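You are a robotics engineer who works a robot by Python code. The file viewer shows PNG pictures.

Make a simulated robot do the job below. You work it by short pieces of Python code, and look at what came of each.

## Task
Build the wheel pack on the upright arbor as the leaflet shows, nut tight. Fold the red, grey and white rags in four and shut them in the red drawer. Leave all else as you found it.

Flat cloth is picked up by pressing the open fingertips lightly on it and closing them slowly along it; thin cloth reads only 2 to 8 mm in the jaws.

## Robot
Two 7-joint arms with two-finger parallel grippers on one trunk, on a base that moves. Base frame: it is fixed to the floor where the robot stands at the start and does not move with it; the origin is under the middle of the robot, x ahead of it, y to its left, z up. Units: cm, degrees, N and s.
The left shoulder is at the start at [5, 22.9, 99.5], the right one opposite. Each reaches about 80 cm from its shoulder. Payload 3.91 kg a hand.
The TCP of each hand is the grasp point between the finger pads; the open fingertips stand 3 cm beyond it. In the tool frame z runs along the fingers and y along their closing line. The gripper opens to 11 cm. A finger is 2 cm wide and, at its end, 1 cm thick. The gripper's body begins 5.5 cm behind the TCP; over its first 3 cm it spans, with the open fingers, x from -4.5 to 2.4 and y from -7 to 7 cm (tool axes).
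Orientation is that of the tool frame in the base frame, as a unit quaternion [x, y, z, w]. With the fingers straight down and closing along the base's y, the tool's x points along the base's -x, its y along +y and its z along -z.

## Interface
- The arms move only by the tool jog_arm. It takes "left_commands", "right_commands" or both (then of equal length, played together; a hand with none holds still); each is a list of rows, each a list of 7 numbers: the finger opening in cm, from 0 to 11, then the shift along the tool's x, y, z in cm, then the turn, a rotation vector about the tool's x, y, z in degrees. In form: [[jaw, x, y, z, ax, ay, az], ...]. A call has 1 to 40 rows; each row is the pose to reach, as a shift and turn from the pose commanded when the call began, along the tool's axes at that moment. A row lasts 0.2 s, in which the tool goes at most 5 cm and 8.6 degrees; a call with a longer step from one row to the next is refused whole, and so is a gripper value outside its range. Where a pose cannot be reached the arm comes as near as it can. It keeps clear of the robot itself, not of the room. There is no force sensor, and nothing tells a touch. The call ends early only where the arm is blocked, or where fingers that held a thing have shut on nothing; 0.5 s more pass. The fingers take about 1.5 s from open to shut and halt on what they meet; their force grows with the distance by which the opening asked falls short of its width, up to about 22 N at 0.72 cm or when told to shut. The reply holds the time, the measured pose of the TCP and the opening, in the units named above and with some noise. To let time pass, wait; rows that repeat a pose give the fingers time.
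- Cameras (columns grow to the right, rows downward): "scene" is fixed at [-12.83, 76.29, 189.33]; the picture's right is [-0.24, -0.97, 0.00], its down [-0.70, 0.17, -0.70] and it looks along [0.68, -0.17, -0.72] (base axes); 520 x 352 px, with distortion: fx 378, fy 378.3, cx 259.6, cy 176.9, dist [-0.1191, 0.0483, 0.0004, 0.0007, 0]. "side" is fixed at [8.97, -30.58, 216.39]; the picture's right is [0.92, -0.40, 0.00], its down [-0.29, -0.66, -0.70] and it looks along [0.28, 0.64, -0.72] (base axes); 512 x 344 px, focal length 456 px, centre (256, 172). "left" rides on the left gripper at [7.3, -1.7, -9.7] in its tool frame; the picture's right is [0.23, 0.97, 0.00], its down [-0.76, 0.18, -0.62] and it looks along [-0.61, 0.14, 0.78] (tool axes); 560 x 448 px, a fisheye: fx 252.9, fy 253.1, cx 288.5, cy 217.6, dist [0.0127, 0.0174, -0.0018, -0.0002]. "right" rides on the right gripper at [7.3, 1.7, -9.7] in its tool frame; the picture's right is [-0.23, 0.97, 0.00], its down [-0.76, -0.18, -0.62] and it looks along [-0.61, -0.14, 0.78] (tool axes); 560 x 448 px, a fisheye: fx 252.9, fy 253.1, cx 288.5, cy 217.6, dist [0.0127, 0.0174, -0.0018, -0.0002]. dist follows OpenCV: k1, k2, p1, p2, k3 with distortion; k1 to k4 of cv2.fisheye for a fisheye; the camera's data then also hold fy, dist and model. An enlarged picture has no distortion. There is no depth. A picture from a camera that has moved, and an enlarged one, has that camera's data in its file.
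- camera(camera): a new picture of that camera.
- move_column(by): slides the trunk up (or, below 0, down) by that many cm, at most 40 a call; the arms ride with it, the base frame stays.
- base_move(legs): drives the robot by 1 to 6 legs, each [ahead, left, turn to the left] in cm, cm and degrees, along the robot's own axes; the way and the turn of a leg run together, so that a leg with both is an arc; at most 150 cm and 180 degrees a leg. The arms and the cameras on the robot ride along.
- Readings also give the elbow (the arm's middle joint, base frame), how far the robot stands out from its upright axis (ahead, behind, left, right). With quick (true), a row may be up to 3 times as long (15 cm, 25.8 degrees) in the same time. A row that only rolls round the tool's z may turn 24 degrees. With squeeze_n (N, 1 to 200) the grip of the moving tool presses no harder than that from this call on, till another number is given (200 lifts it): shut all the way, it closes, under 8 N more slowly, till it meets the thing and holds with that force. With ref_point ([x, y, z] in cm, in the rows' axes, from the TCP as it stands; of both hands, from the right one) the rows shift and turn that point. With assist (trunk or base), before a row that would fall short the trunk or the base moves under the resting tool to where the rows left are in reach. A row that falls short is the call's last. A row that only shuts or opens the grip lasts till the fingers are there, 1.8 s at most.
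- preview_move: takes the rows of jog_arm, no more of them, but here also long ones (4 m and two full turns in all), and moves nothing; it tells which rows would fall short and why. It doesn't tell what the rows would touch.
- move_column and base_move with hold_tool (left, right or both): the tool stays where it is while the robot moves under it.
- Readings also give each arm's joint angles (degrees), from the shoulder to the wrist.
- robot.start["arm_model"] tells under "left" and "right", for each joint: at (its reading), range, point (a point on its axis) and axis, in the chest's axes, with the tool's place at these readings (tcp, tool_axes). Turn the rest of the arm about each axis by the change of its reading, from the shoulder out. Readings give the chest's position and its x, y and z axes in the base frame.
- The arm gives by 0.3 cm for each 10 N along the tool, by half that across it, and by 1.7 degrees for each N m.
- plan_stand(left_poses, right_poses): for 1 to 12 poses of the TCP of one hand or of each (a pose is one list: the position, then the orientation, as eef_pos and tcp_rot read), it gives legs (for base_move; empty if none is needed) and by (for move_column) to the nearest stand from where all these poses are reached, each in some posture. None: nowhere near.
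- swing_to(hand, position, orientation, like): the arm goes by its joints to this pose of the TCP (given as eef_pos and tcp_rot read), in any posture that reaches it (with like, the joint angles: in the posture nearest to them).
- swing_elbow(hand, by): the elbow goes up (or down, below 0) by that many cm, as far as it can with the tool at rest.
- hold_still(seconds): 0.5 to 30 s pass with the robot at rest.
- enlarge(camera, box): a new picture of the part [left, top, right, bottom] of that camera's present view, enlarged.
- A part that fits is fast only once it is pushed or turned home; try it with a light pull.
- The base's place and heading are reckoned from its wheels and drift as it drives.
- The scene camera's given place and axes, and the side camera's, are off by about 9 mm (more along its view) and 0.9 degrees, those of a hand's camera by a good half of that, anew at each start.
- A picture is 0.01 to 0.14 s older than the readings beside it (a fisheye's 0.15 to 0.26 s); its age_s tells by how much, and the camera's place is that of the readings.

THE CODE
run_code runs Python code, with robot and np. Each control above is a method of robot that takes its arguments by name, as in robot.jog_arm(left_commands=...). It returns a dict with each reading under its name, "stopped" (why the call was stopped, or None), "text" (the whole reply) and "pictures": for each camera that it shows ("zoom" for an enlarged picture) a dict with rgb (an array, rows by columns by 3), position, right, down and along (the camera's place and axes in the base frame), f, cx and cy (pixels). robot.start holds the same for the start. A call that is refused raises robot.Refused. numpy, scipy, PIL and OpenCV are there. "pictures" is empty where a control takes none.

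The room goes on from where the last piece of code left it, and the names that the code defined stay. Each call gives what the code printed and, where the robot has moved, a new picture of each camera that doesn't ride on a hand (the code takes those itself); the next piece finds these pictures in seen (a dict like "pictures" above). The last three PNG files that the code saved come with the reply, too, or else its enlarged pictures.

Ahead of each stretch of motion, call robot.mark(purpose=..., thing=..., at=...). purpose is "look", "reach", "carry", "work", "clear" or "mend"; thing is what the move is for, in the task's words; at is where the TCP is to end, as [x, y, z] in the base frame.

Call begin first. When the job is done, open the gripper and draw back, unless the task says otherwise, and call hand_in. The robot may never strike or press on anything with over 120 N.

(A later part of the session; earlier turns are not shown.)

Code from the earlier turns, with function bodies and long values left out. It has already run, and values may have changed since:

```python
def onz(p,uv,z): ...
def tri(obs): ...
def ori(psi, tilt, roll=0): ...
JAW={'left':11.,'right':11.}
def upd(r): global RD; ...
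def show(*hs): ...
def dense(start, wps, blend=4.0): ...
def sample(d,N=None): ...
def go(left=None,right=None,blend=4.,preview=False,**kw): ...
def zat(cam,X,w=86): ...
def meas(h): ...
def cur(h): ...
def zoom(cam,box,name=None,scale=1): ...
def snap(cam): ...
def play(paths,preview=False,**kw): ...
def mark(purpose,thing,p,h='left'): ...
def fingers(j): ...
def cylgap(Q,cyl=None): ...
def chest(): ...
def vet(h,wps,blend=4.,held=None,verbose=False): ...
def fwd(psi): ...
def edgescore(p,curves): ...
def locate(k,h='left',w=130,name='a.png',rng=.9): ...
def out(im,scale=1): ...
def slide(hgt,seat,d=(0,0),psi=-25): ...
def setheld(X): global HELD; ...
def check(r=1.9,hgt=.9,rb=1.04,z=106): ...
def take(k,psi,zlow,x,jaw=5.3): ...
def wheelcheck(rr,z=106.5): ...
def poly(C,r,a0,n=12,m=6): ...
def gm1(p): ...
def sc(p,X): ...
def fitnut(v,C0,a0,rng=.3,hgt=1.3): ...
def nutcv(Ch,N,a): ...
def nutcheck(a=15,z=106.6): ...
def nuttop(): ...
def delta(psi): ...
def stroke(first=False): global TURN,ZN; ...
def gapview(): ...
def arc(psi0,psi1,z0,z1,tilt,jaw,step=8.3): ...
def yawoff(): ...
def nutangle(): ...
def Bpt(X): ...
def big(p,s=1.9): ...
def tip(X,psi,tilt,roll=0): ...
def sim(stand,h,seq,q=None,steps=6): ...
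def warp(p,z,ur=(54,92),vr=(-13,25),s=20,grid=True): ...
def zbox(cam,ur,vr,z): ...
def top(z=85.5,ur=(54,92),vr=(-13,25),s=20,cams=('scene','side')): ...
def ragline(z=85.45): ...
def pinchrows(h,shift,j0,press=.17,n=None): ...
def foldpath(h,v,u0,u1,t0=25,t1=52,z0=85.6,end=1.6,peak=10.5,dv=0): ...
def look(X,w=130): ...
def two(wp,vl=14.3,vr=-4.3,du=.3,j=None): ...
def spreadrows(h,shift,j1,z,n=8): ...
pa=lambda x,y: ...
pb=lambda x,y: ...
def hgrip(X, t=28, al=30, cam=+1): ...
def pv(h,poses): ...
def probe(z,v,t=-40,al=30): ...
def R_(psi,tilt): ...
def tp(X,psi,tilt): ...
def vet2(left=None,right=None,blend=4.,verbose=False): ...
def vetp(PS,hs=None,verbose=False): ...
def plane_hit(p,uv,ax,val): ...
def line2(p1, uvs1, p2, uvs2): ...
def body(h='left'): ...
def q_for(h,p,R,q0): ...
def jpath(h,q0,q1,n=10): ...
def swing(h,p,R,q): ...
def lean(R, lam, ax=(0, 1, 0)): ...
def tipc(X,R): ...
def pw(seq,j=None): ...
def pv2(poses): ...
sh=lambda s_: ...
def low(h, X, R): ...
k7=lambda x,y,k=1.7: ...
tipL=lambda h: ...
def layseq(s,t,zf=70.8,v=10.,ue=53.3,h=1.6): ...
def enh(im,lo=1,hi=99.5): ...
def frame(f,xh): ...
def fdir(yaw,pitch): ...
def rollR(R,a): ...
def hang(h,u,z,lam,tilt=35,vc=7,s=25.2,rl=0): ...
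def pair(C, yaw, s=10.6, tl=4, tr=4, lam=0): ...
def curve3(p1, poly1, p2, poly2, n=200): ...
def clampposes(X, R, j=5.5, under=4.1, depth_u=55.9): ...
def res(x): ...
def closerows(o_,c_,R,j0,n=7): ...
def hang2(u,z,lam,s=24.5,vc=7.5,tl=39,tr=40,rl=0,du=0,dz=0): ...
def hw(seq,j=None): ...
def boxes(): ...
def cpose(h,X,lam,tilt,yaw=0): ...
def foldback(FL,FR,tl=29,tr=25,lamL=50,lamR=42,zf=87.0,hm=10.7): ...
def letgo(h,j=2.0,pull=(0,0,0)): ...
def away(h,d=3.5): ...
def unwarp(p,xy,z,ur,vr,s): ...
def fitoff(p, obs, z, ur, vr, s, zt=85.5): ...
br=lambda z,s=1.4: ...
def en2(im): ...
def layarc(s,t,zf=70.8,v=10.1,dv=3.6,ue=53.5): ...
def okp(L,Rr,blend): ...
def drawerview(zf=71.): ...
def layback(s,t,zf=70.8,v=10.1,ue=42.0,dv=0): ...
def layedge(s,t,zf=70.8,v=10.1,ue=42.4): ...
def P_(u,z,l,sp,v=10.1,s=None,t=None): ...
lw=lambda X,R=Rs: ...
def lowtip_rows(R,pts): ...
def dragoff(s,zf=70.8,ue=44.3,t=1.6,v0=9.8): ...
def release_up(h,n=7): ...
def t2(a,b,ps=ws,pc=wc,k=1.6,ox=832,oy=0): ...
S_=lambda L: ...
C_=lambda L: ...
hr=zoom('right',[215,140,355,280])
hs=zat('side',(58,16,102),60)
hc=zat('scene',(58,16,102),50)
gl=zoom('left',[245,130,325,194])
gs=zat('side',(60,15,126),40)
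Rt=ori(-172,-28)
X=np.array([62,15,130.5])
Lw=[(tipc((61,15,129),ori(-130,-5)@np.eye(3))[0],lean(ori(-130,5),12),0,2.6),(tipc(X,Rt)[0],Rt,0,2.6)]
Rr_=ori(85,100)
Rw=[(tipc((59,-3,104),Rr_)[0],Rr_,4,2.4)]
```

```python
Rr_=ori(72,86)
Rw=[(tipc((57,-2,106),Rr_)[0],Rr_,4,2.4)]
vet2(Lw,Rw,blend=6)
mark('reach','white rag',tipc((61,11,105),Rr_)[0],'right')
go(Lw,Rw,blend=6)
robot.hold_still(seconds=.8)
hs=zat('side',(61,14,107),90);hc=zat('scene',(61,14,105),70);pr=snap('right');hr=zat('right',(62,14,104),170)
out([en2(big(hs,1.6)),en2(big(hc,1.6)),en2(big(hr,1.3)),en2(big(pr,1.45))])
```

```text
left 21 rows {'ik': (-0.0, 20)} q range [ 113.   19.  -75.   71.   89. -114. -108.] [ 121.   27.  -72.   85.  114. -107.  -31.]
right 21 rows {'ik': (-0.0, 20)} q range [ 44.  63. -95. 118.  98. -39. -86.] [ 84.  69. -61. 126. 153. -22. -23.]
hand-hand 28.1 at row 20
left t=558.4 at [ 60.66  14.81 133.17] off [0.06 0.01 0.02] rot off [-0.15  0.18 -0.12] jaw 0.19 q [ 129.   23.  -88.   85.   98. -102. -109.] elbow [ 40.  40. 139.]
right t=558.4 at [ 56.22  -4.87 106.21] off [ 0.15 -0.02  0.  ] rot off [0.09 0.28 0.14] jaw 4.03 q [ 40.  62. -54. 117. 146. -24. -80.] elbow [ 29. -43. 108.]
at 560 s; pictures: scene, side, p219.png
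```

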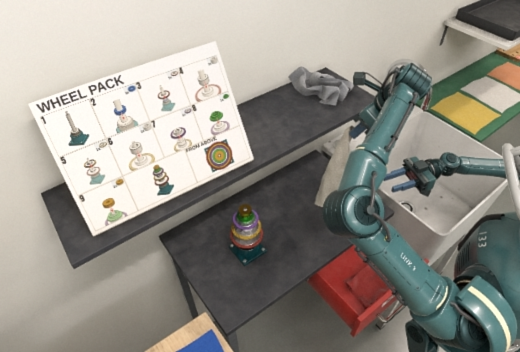

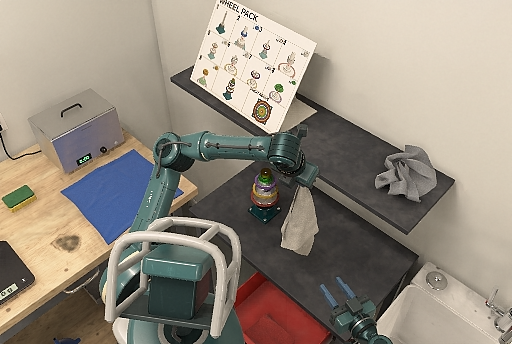

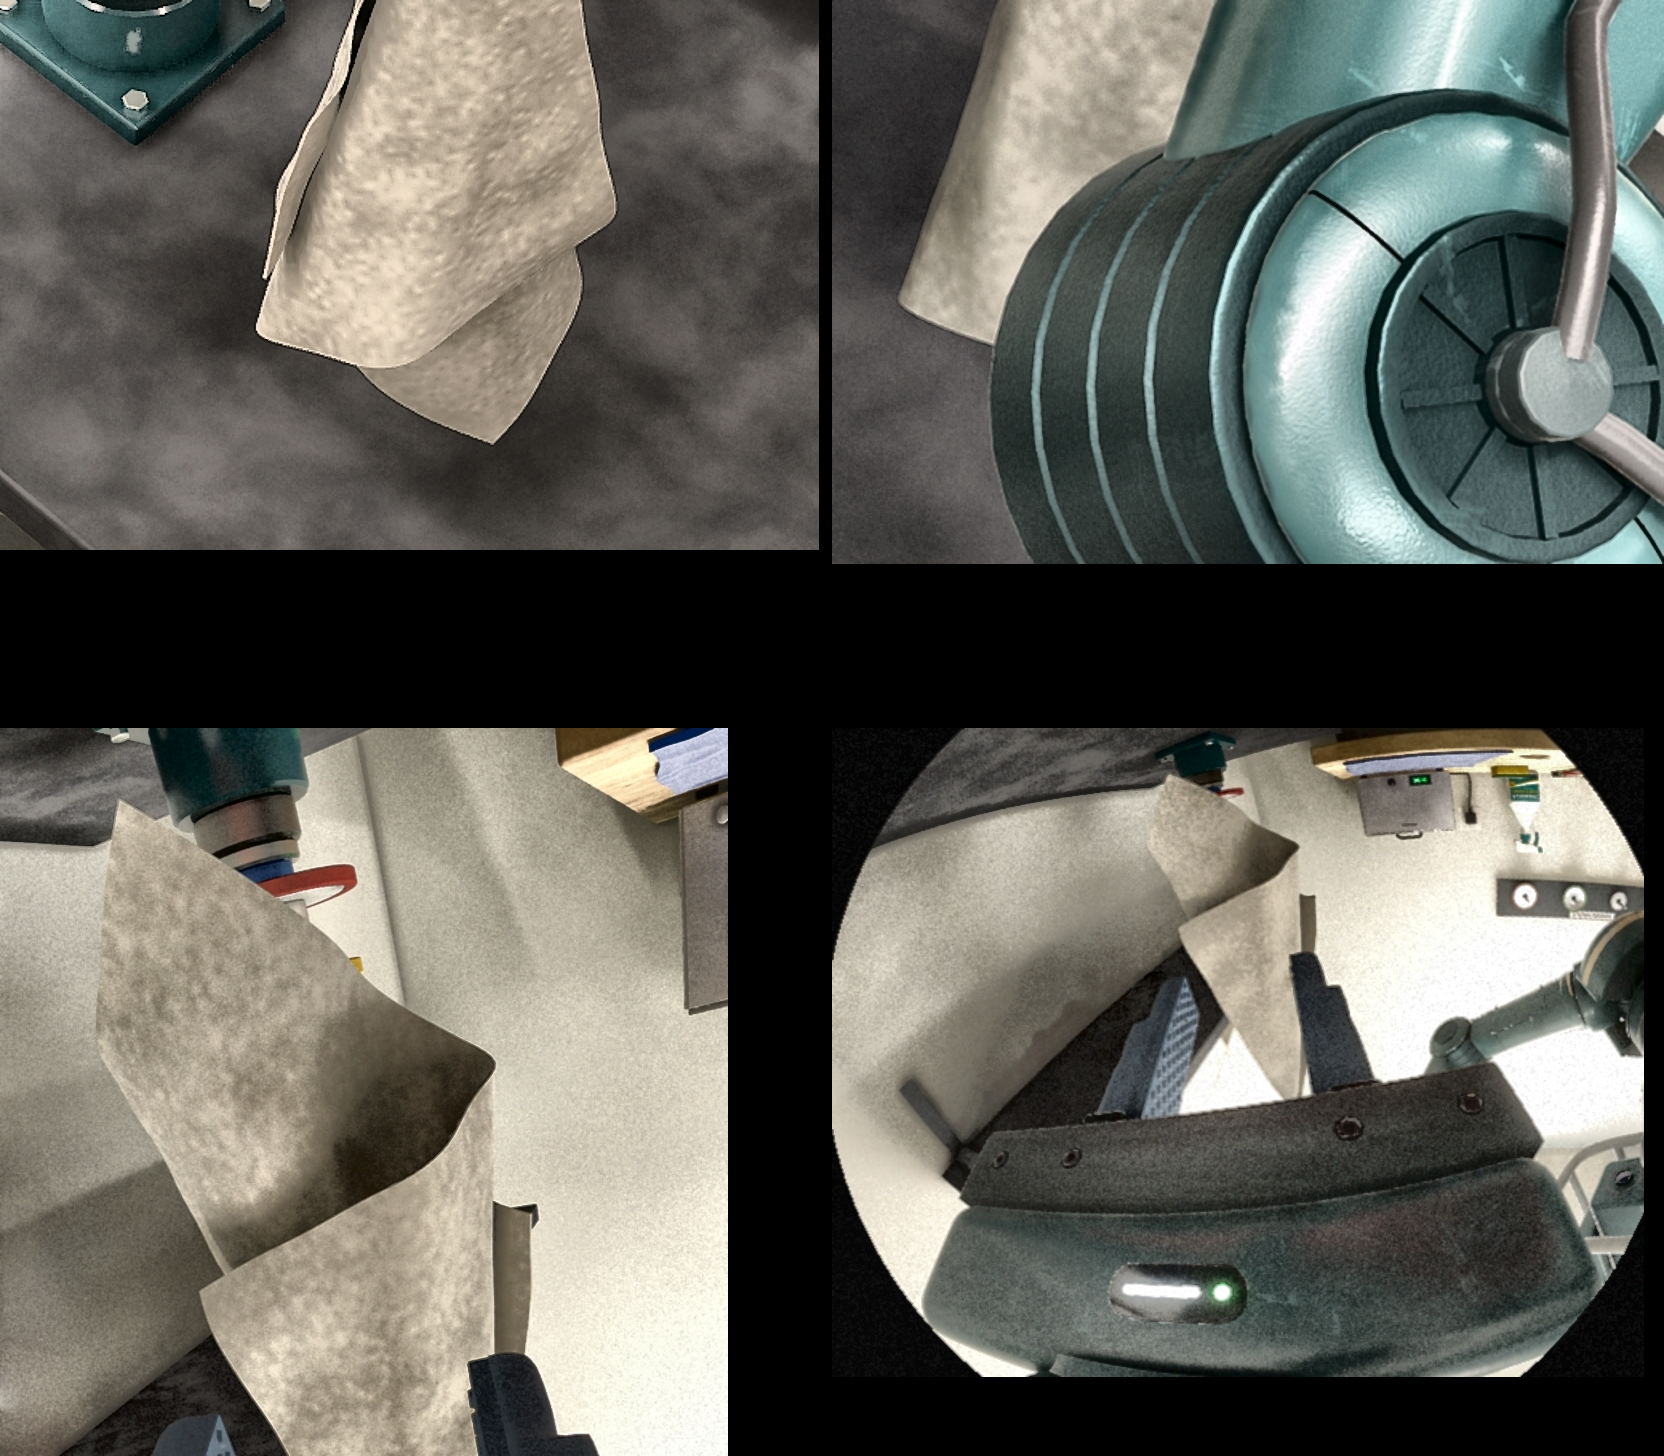

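```python
hs=zat('side',(64,14,108),70);hr=zat('right',(63,14,106),110)
out([en2(big(hs,1.6)),en2(big(hr,1.45))])
ts=zat('side',(62,15,122),70);tl_=zoom('left',[200,20,400,220])
out([en2(big(ts,1.6)),en2(big(tl_,1.45))])
```

```text
at 562 s; pictures: p220.png, p221.png
```

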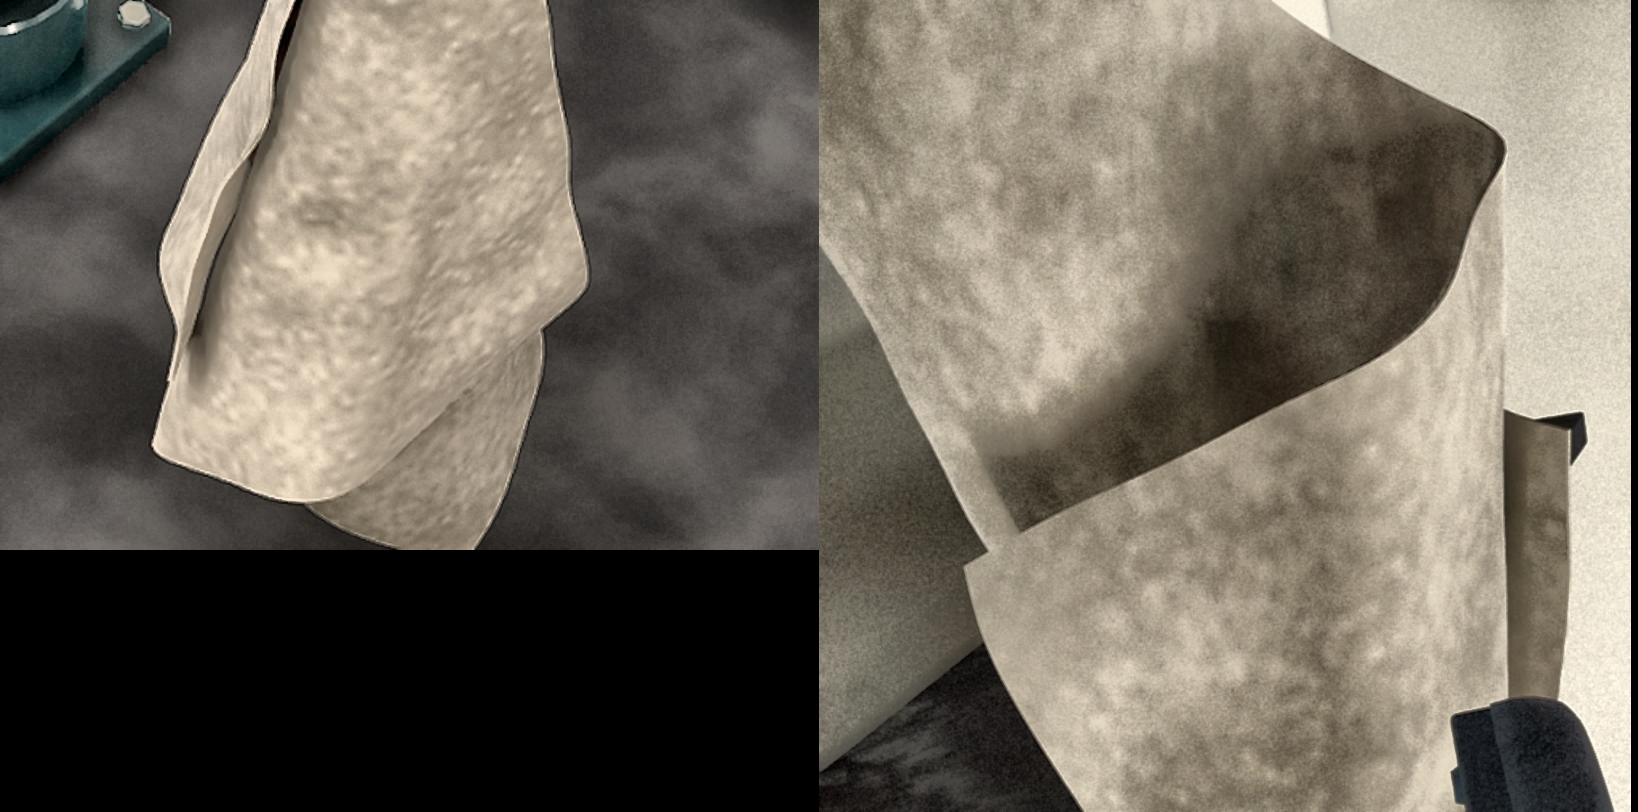

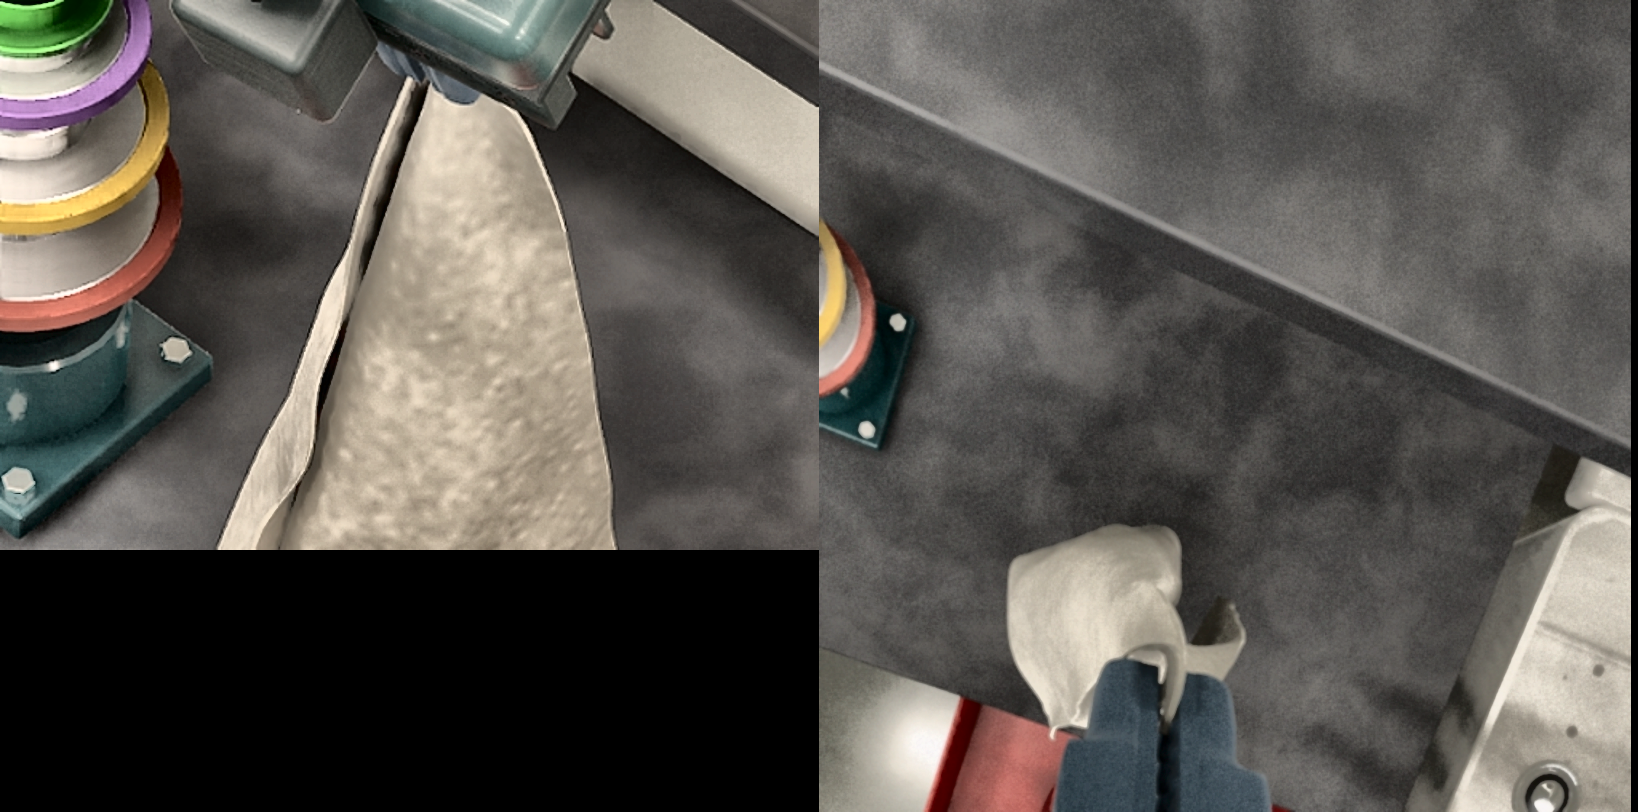

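```python
R2_=lambda L,k=1.45:[((x-819)/k,y/k) for x,y in L]
print('E2',tri([(hr,R2_([(964,568)])[0]),(tl_,R2_([(1226,598)])[0])]))
print('lower edge',curve3(hr,R2_([(964,568),(1030,530),(1150,470),(1300,400),(1420,325)]),hs,S_([(575,240),(589,280),(545,330),(450,400),(340,495),(300,500),(155,450)])))
print('E1',tri([(hs,S_([(168,381)])[0]),(tl_,R2_([(1053,737)])[0])]))
ims=[]
for k in range(2):
    upd(robot.hold_still(seconds=1.5));ims.append(en2(big(zoom('left',[200,60,360,220]),1.45)))
out(ims)
```

```text
E2 (array([ 67.22,  10.88, 106.73]), array([0.2, 0.2]))
lower edge [[ 67.15  11.11 106.73   0.02]
 [ 65.73  11.21 106.3    0.03]
 [ 63.5   11.68 105.77   0.  ]
 [ 60.86  12.04 105.18   0.01]
 [ 59.    12.85 104.58   0.  ]]
E1 (array([ 58.13,  16.72, 106.7 ]), array([0.08, 0.08]))
at 565 s; pictures: scene, side, p222.png
```

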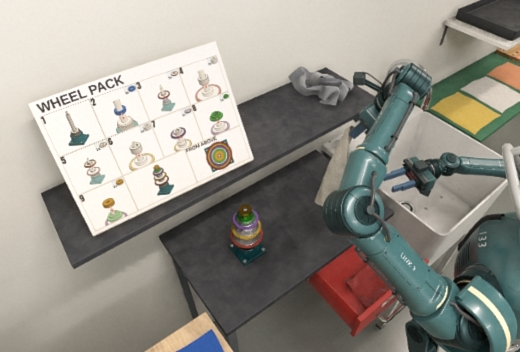

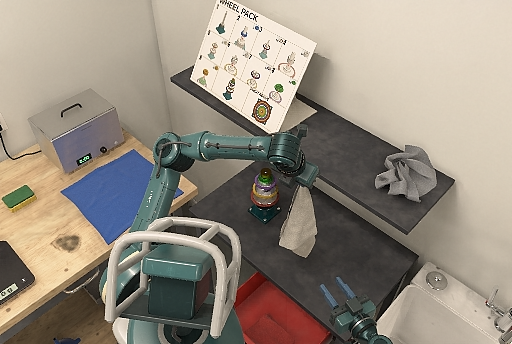

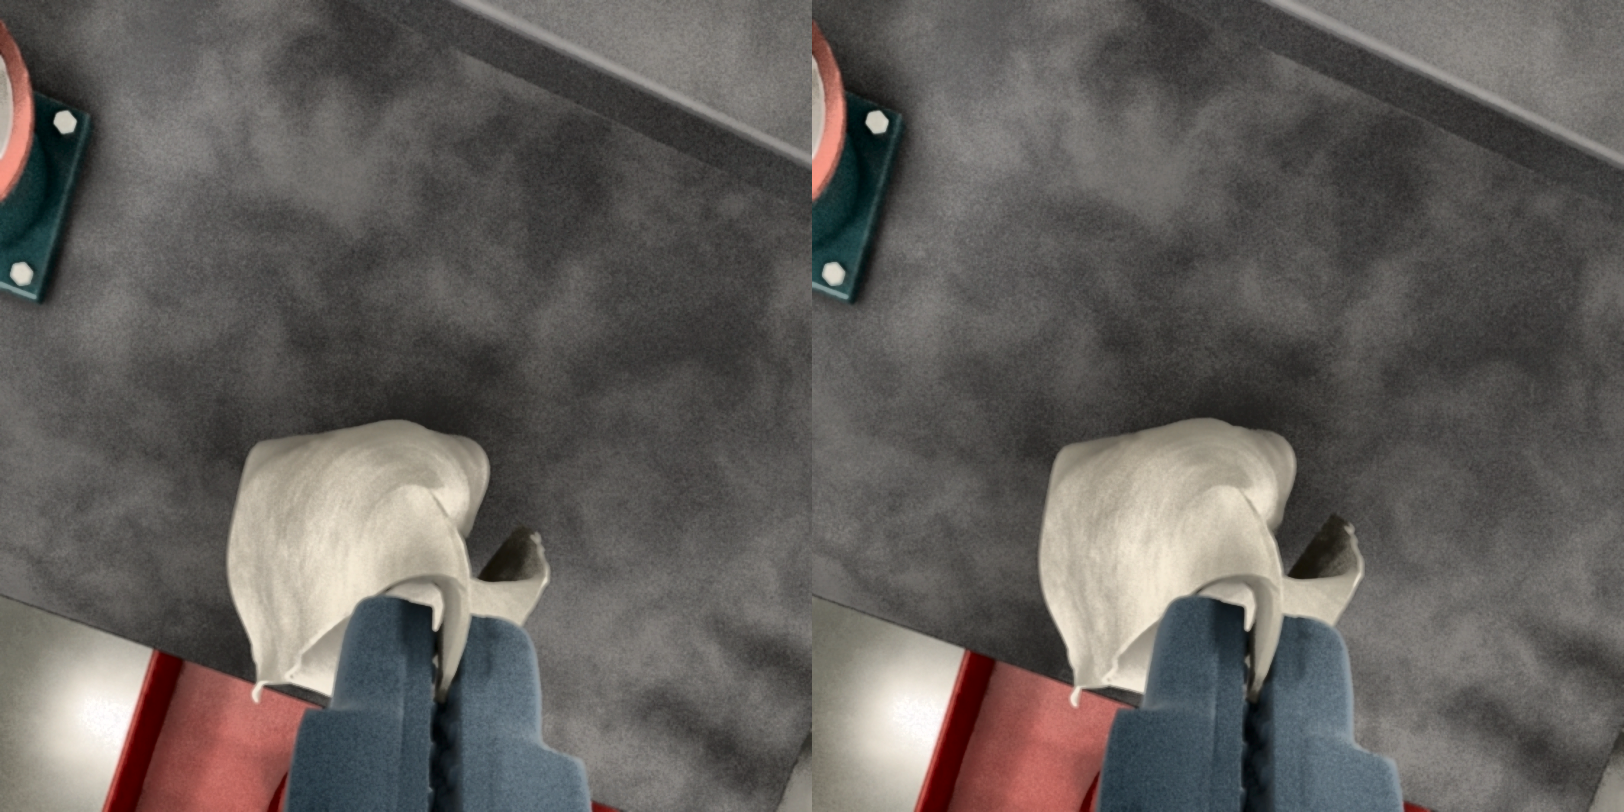

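```python
Rt=ori(-242,-28);X=np.array([61,15,130.5])
Lw=[(tipc((61.5,15,130.5),ori(-207,-28))[0],ori(-207,-28),0,2.6),(tipc(X,Rt)[0],Rt,0,2.6)]
Rr_=ori(94,90)
Rw=[(tipc((60,0,107.5),Rr_)[0],Rr_,4.5,1.2)]
vet2(Lw,Rw,blend=6)
if okp(Lw,Rw,6):
    go(Lw,Rw,blend=6);upd(robot.hold_still(seconds=1.0))
    hs=zat('side',(60,10,108),70);hr=zat('right',(60,9,107),130);tl_=zoom('left',[190,50,390,250])
    out([en2(big(hs,1.6)),en2(big(hr,1.45)),en2(big(tl_,1.45))][:2]+[en2(big(tl_,1.45)),en2(big(zat('scene',(60,10,108),70),1.55))])
```

```text
left 17 rows {'ik': (-2.3, 16)} q range [ 102.   23.  -87.   82.   96. -110. -171.] [ 129.   34.  -48.   89.  109.  -93. -111.]
right 17 rows {'ik': (-0.0, 16)} q range [ 40.  45. -54.  91. 146. -58. -84.] [ 50.  61. -54. 117. 150. -26. -80.]
hand-hand 26.2 at row 16
left hand would fall short: row 16, 17 (row 16: joint 7 at its end (1 is at the shoulder); short by 0.0 cm and 3.0 degrees; another posture of the arm reaches the last pose; with assist the robot looks for a place from which the rows are in reach)
at 566 s; pictures: scene, side
```

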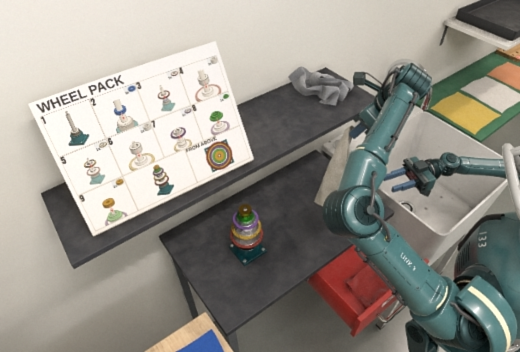

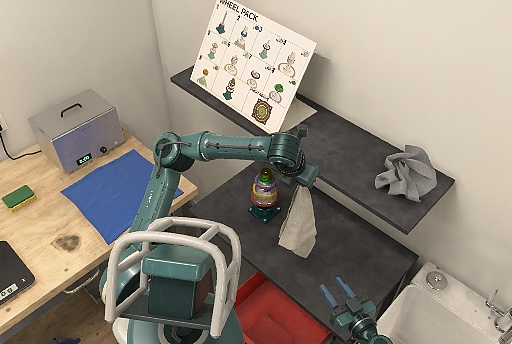

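```python
Rt=ori(-230,-28);X=np.array([60,15,130.5])
Lw=[(tipc((61,15,130.5),ori(-201,-28))[0],ori(-201,-28),0,2.6),(tipc(X,Rt)[0],Rt,0,2.6)]
Rr_=ori(100,90)
Rw=[(tipc((61,1,107.5),Rr_)[0],Rr_,4.5,1.2)]
vet2(Lw,Rw,blend=6)
if okp(Lw,Rw,6):
    go(Lw,Rw,blend=6);upd(robot.hold_still(seconds=1.0))
    hs=zat('side',(60,10,108),70);hr=zat('right',(60,9,107),130);tl_=zoom('left',[190,50,390,250])
    out([en2(big(hs,1.6)),en2(big(hr,1.45)),en2(big(tl_,1.45)),en2(big(zat('scene',(60,10,108),70),1.55))])
```

```text
left 14 rows {'ik': (-0.0, 13)} q range [ 119.   23.  -87.   86.   98. -101. -166.] [ 129.   35.  -74.   90.  109.  -94. -111.]
right 14 rows {'ik': (-0.0, 13)} q range [ 40.  39. -56.  82. 146. -67. -85.] [ 54.  61. -54. 116. 150. -27. -80.]
hand-hand 25.8 at row 13
every row is in reach
left t=569.0 at [ 59.25  16.06 133.12] off [ 0.15 -0.02 -0.03] rot off [ 0.11 -0.06  0.17] jaw 0.19 q [ 119.   34.  -74.   88.  109.  -94. -166.] elbow [ 40.  45. 133.]
right t=569.0 at [ 61.61  -1.91 107.51] off [0.09 0.05 0.01] rot off [ 0.11 -0.01  0.09] jaw 4.34 q [ 51.  37. -51.  82. 145. -68. -82.] elbow [ 38. -34. 105.]
at 570 s; pictures: scene, side, p223.png
```

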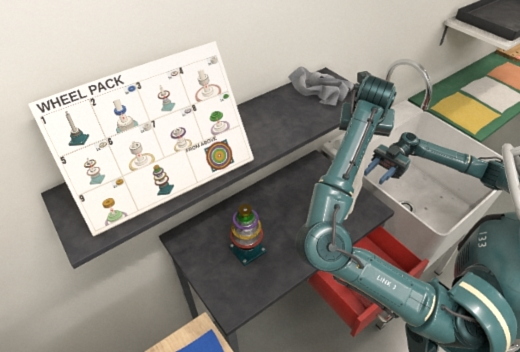

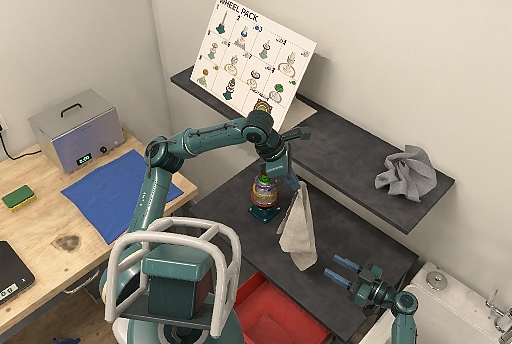

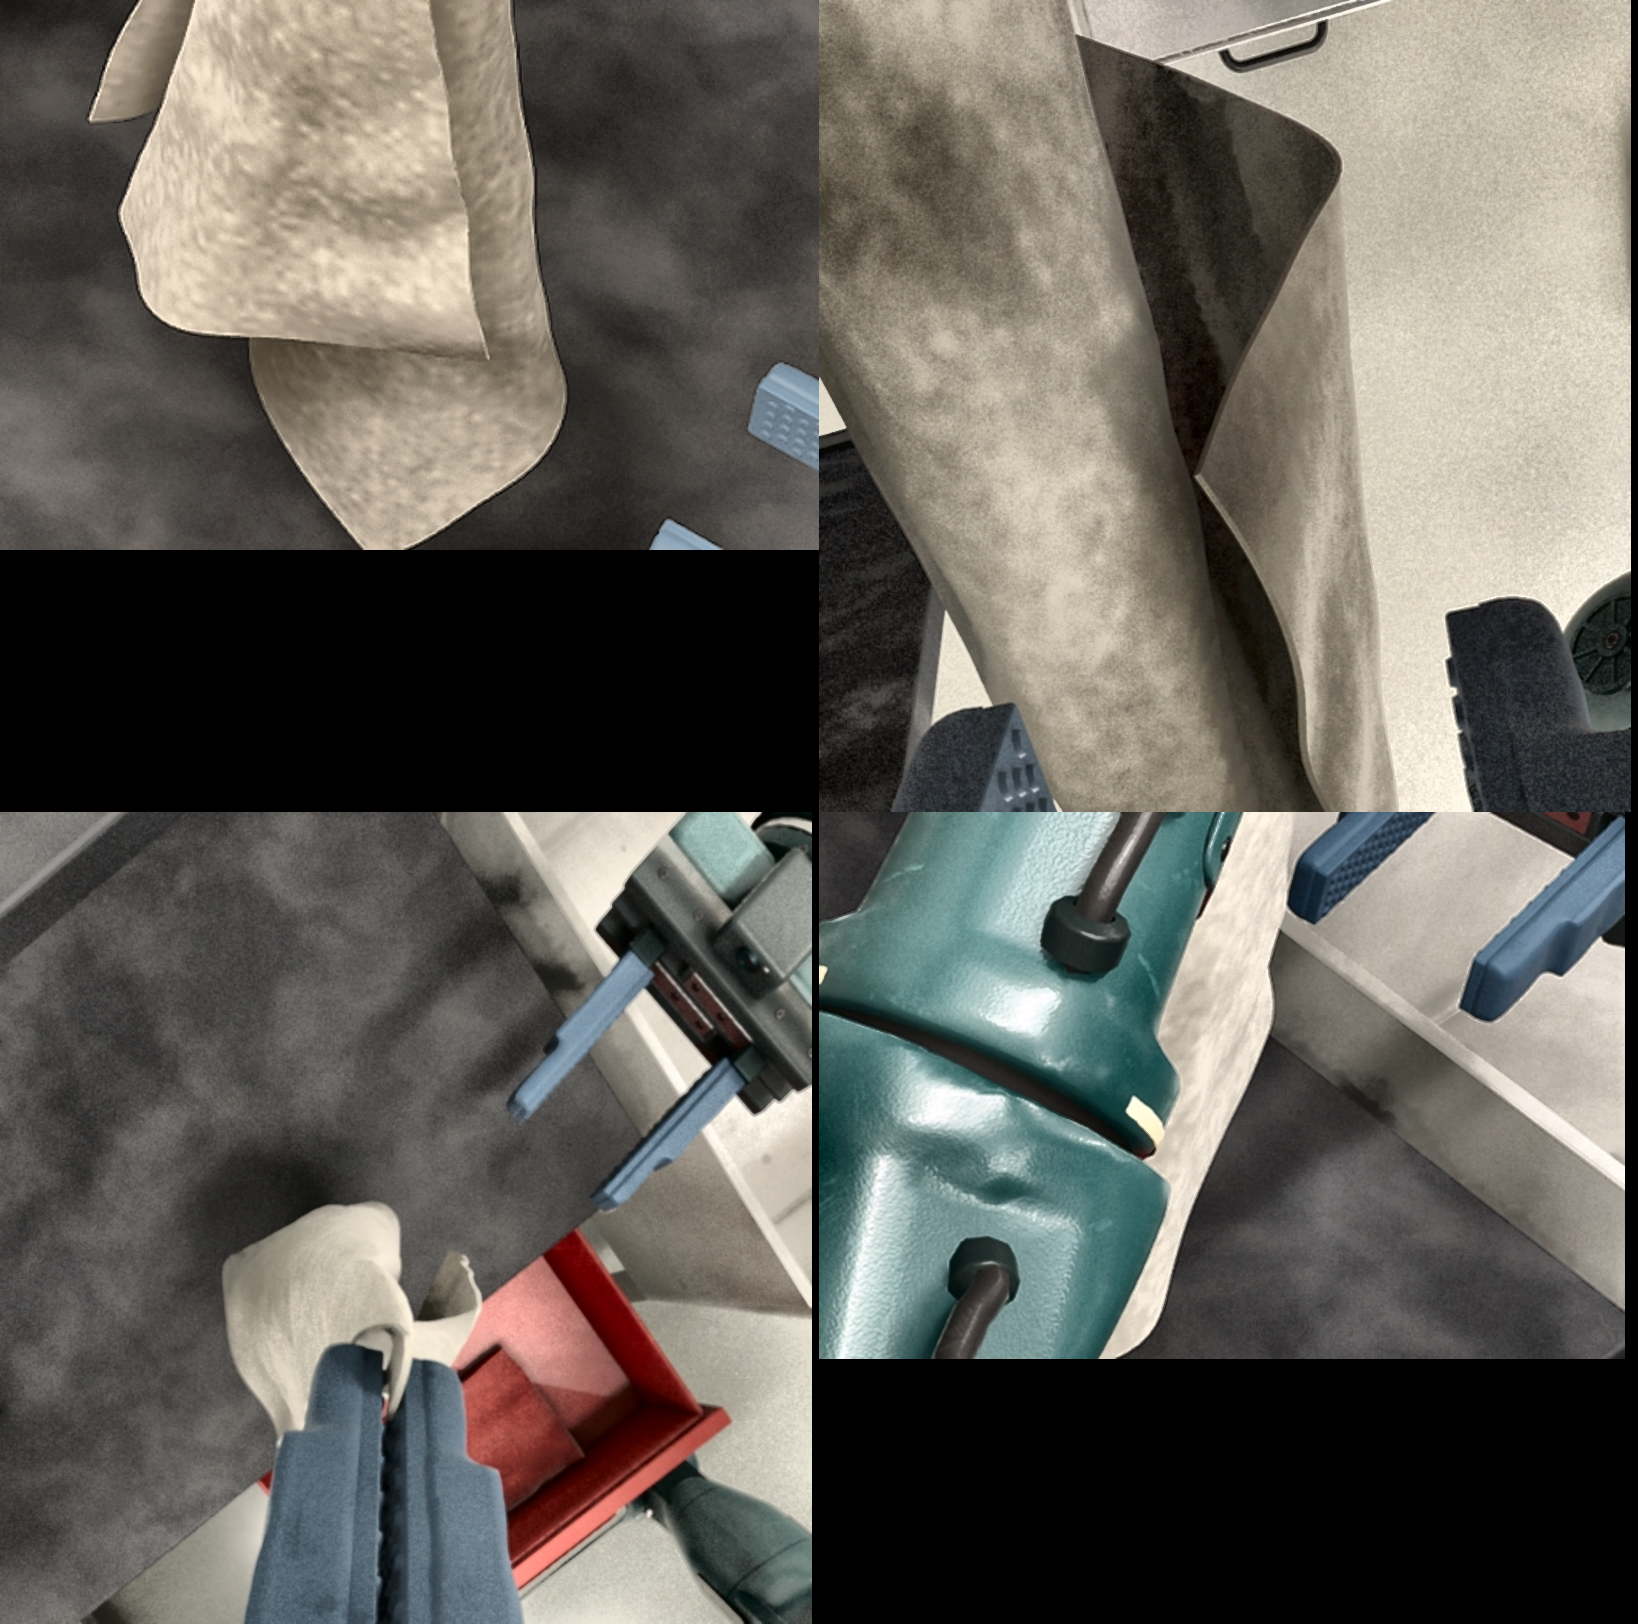

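```python
E=tri([(hs,S_([(488,358)])[0]),(hr,R2_([(1198,477)])[0])]);print('E2',E)
print(tri([(hr,R2_([(1198,477)])[0]),(tl_,(462/1.45,(1252-812)/1.45))]))
print('lower',curve3(hr,R2_([(1198,477),(1232,385),(1280,290),(1320,210)]),hs,S_([(488,358),(350,346),(250,337),(170,328),(140,295),(120,212)])))
print('upper',curve3(hr,R2_([(1198,477),(1250,555),(1290,635),(1305,730)]),hs,S_([(488,358),(472,290),(465,200),(450,100),(435,0)])))
print('roll',[onz(tl_,(x/1.45,(y-812)/1.45),zz) for (x,y),zz in(((398,1215),101),((400,1270),106.7),((412,1325),112))])
```

```text
E2 (array([ 60.46,   7.56, 106.76]), array([0.22, 0.22]))
(array([ 60.51,   7.28, 106.79]), array([0.16, 0.16]))
lower [[ 60.46   7.56 106.76   0.45]
 [ 59.82   8.72 106.14   0.  ]
 [ 58.63  10.84 105.59   0.01]
 [ 57.49  12.88 105.07   0.  ]]
upper [[ 60.64   8.19 107.08   0.01]
 [ 60.19   8.09 108.35   0.  ]
 [ 59.89   8.17 109.78   0.  ]
 [ 59.98   8.59 111.66   0.01]]
roll [array([ 63.6 ,   7.56, 101.  ]), array([ 61.46,   9.95, 106.7 ]), array([ 59.58,  11.61, 112.  ])]
at 570 s; pictures: none, as the robot has not moved
```

```python
Rr_=ori(111,97);d=Rr_[:,2];n=np.array([d[1],-d[0],0]);n/=np.linalg.norm(n)
Xt=np.array([60.5,7.5,107.35])-.3*n
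Rw=[(tipc(Xt-2.2*d,Rr_)[0],Rr_,3.0,1.4),(tipc(Xt+2.3*d,Rr_)[0],Rr_,3.0,.9)]
vet2(None,Rw,blend=1)
if okp(None,Rw,1):
    mark('reach','white rag',Rw[-1][0],'right')
    go(right=Rw,blend=1)
    hs=zat('side',(60,9,108),50);hr=zoom('right',[215,105,365,255]);tl_=zoom('left',[230,80,390,240])
    out([en2(big(hs,1.6)),en2(big(hr,1.45)),en2(big(tl_,1.45))][:3]+[np.zeros((10,10,3),np.uint8)])
```

```text
right 11 rows {'ik': (-0.0, 10)} q range [ 52.  21. -54.  67. 146. -80. -87.] [ 54.  35. -51.  80. 148. -70. -83.]
hand-hand 22.1 at row 10
every row is in reach
right t=573.0 at [ 60.52   6.77 107.22] off [ 0.05  0.03 -0.04] rot off [ 0.05  0.26 -0.11] jaw 3.17 q [ 50.  19. -48.  71. 141. -76. -83.] elbow [ 41. -25. 102.]
at 573 s; pictures: scene, side, p224.png
```

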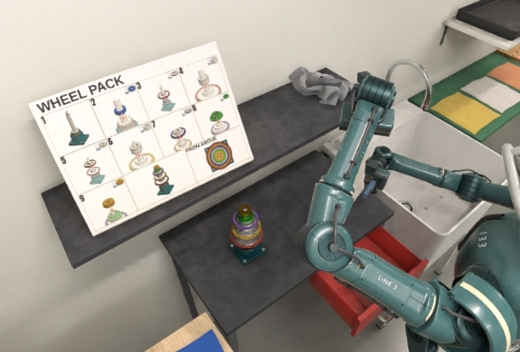

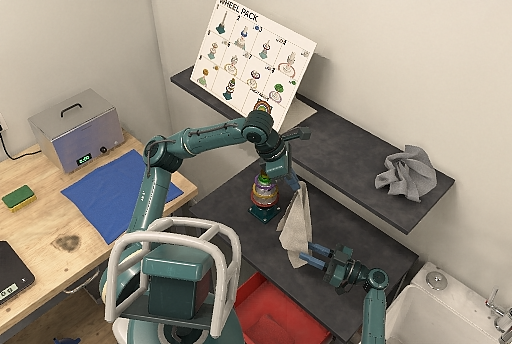

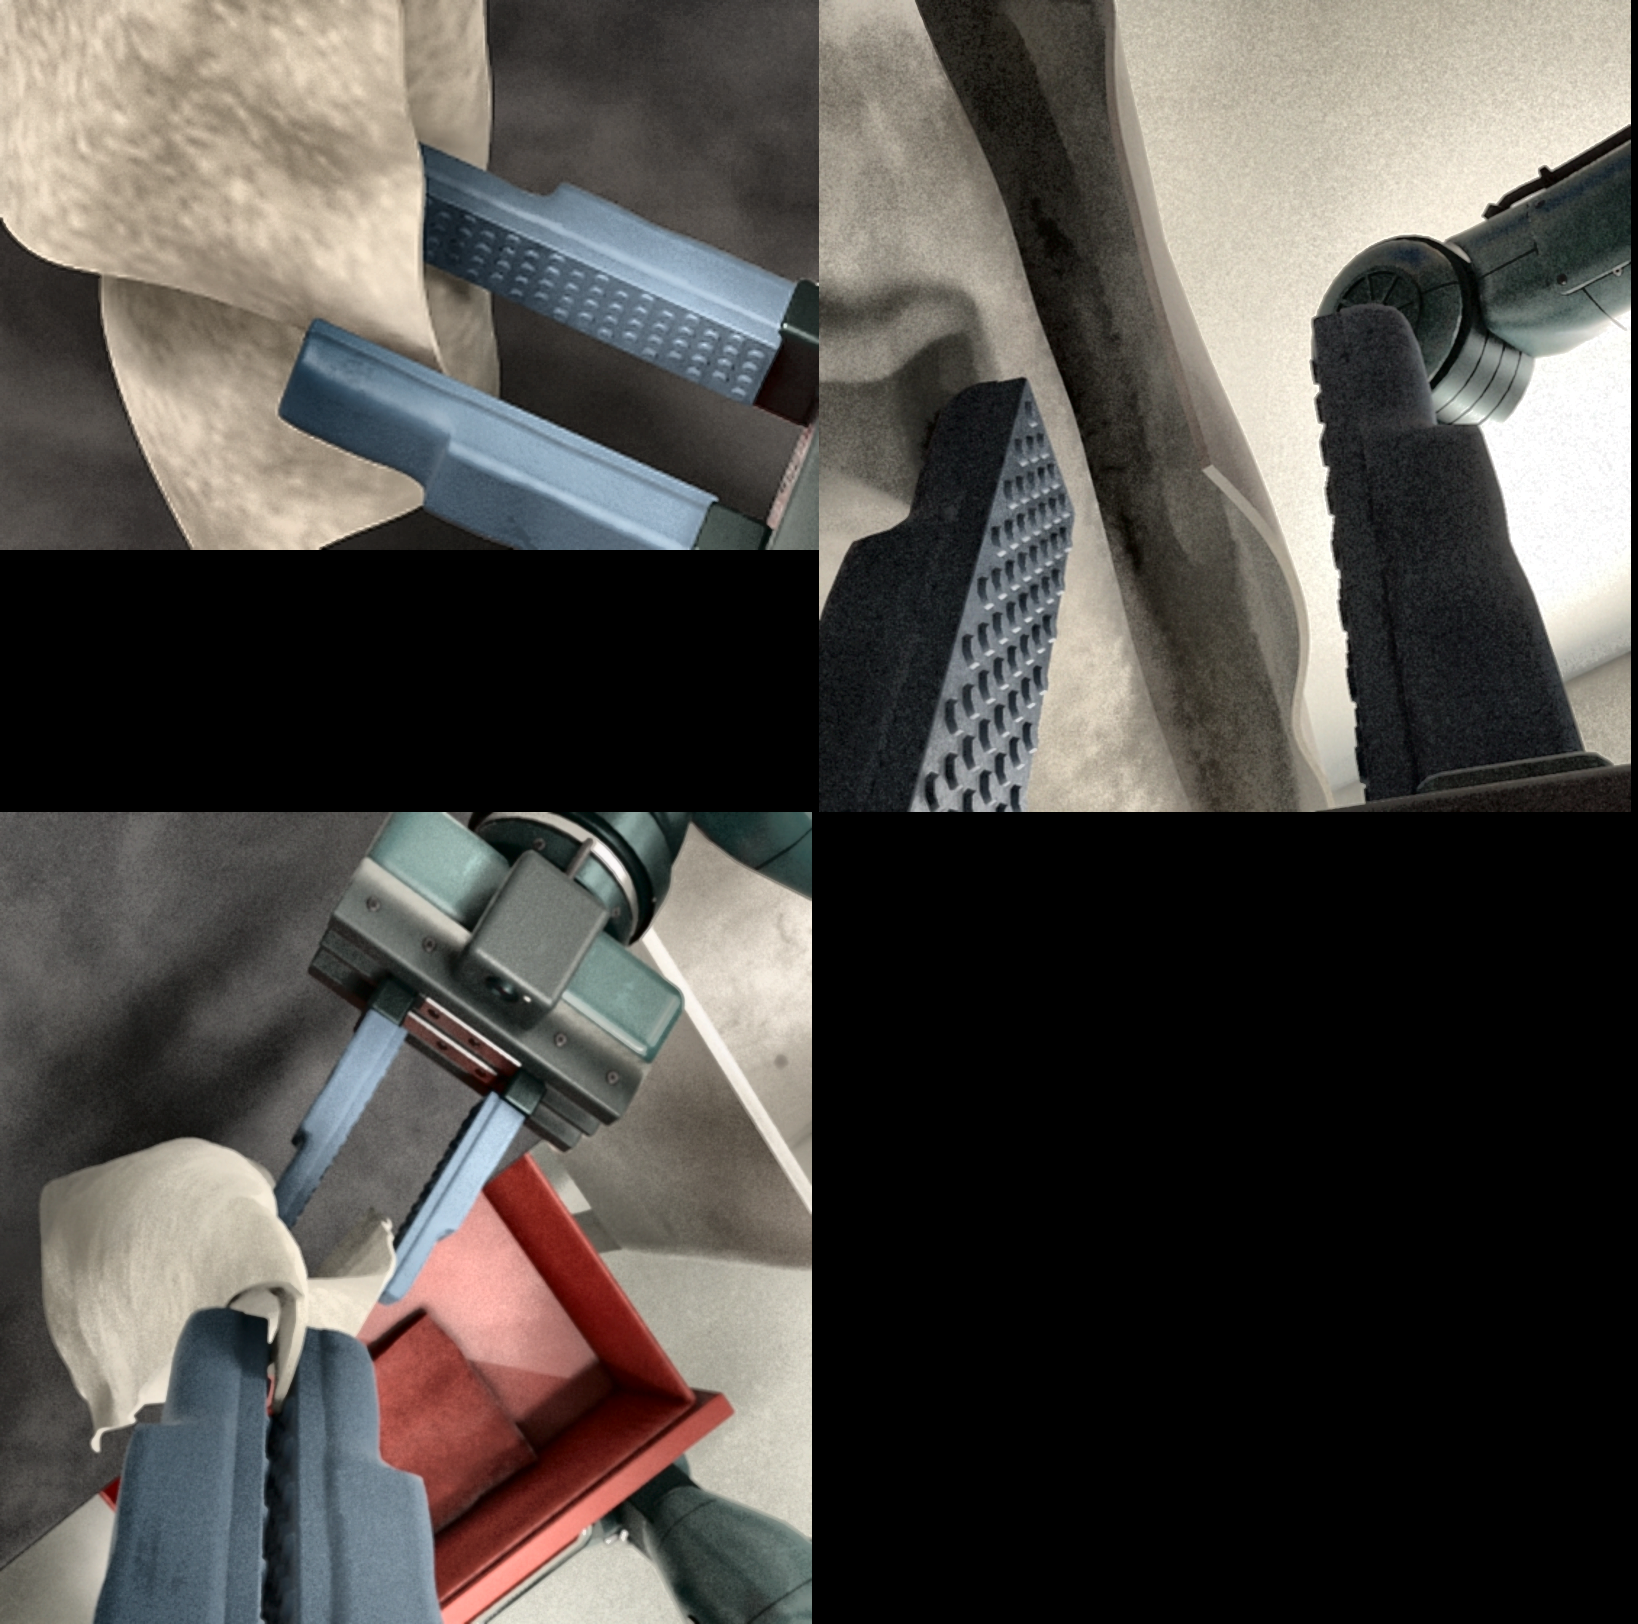

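```python
pR,RR=cur('right')
rows=[(pR-n*a,RR,j) for a,j in((.25,2.2),(.5,1.3),(.7,0),(.85,0))]
play({'right':rows});show('right')
hr=zoom('right',[225,115,345,235]);tl_=zoom('left',[250,110,370,230])
out([en2(big(hr,1.45)),en2(big(tl_,1.45))])
```

```text
right t=575.4 at [ 59.7    6.43 107.28] off [ 0.03 -0.01  0.02] rot off [ 0.05  0.26 -0.11] jaw 0.19 q [ 49.  20. -47.  74. 141. -75. -82.] elbow [ 41. -26. 102.]
at 576 s; pictures: scene, side, p225.png
```

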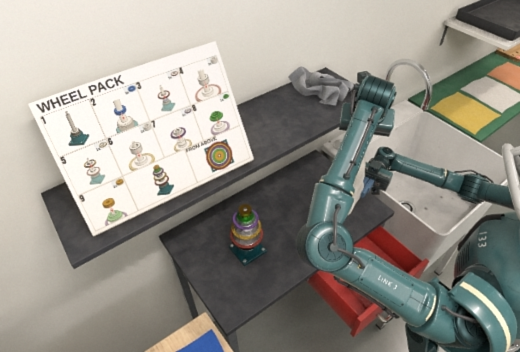

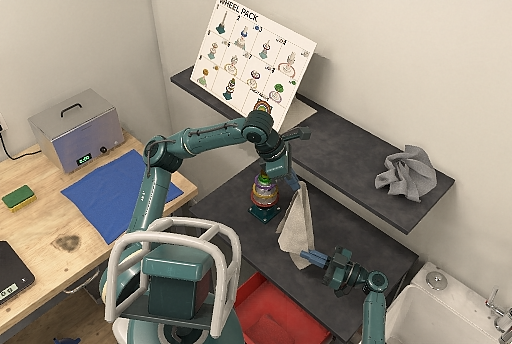

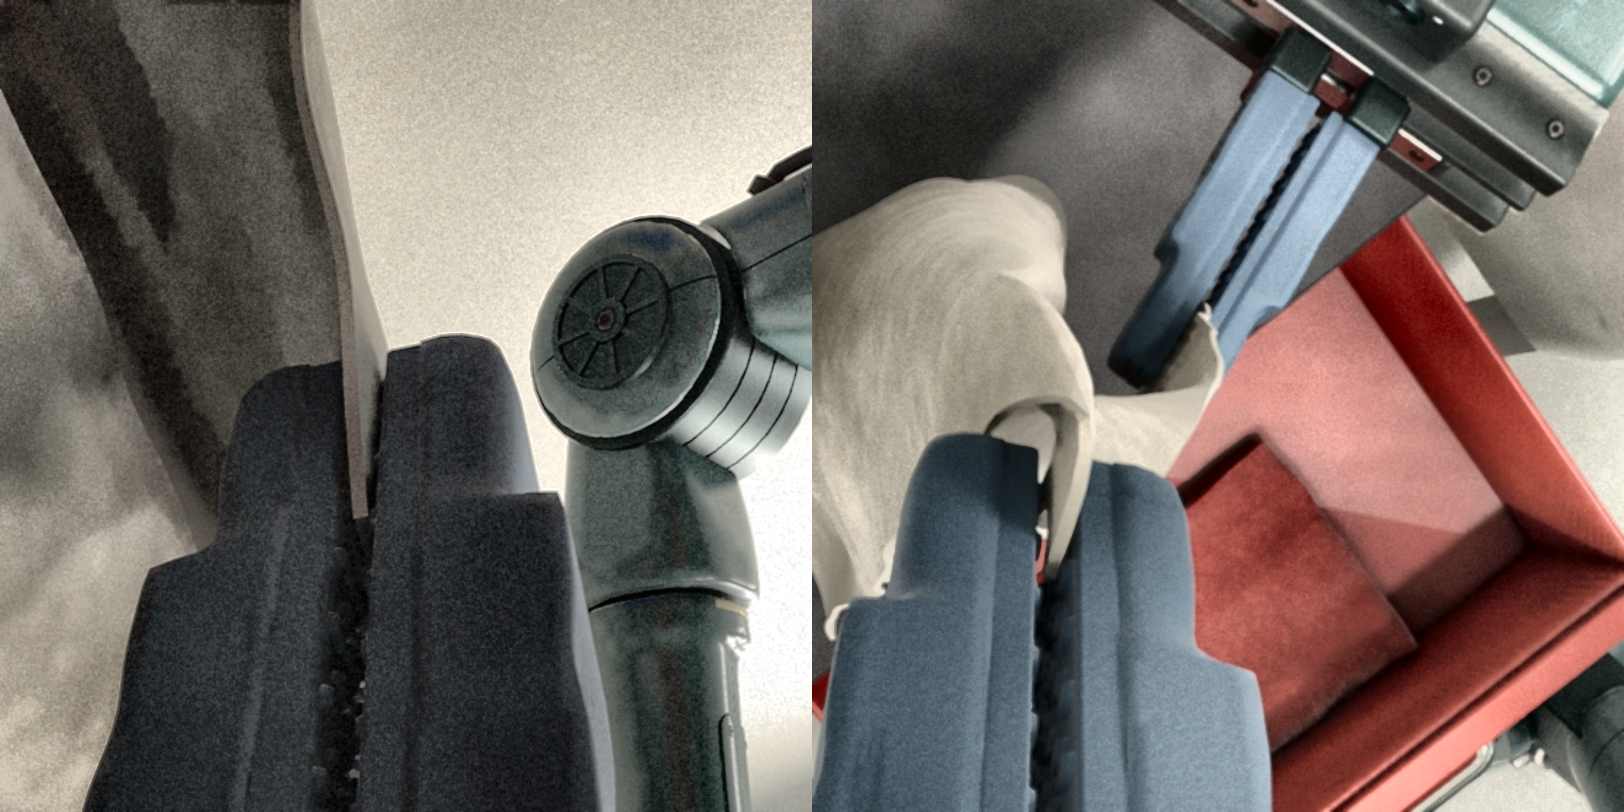

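```python
def spread(a,s,C,Rl,Rr,sp=3.2):
    d=np.array([0,np.cos(np.radians(a)),np.sin(np.radians(a))])*s/2
    return (tipc(np.array(C)+d,Rl)[0],Rl,0,sp),(tipc(np.array(C)-d,Rr)[0],Rr,0,sp)
W=[spread(58,22.5,(59,10.5,118.5),ori(-195,-24),ori(103,78)),spread(38,22.5,(58.5,9,118),ori(-160,-14),ori(97,58)),spread(18,22.5,(58,8,117),lean(ori(-125,12),6),ori(92,38)),spread(0,23,(57,7.5,116),ori(-90,25),ori(90,22))]
Lw=[w[0] for w in W];Rw=[w[1] for w in W]
vet2(Lw,Rw,blend=4)
ds={h:dense((*cur(h),JAW[h]),w,4) for h,w in(('left',Lw),('right',Rw))};N=max(int(np.ceil(d['t'][-1])) for d in ds.values())
tt={h:np.array([p+3*R[:,2] for p,R,j in sample(d,N)]) for h,d in ds.items()};print(np.linalg.norm(tt['left']-tt['right'],axis=1).round(1))
okp(Lw,Rw,4)
```

```text
left 28 rows {'ik': (-0.0, 27)} q range [ 116.   28.  -95.   88.  104. -104. -164.] [126.  49. -75. 101. 124. -80. -35.]
right 28 rows {'ik': (-0.0, 27)} q range [ 49.  21. -66.  74. 109. -96. -82.] [ 95.  44. -47. 100. 141. -68. -24.]
hand-hand 19.5 at row 16
[23.5 23.2 22.9 22.7 22.5 22.3 22.2 22.1 22.  21.9 21.9 21.9 22.  22.  22.  22.  21.9 22.  22.  22.1 22.2 22.3 22.4 22.5 22.6 22.8 22.9 23. ]
every row is in reach
at 578 s; pictures: scene, side
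```

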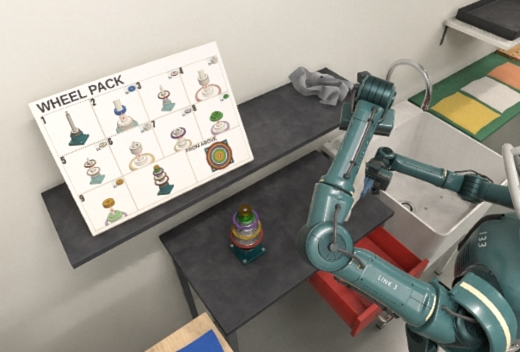

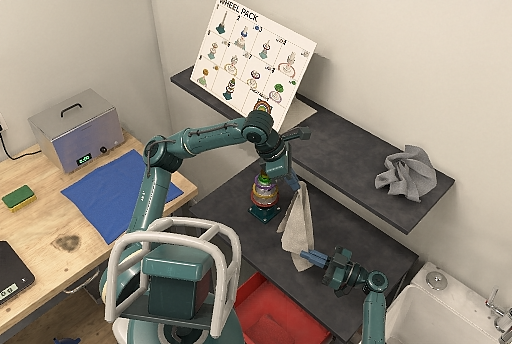

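```python
mark('work','white rag',Lw[-1][0],'left')
go(Lw,Rw,blend=4)
hs=zat('side',(57,7.5,105),150);hc=zat('scene',(57,7.5,105),130)
out([big(hs,1.6),big(hc,1.6)])
out([big(snap('left'),1.48),big(snap('right'),1.48)])
```

```text
left t=584.5 at [ 57.07  20.28 118.77] off [0.07 0.01 0.05] rot off [ 0.21  0.1  -0.12] jaw 0.19 q [118.  48. -98. 100. 125. -79. -36.] elbow [ 37.  51. 130.]
right t=584.5 at [ 57.13  -5.16 118.79] off [ 0.13 -0.04  0.01] rot off [ 0.14  0.03 -0.11] jaw 0.19 q [ 95.  38. -66.  98. 109. -96. -24.] elbow [ 43. -34. 123.]
at 585 s; pictures: scene, side, p226.png, p227.png
```

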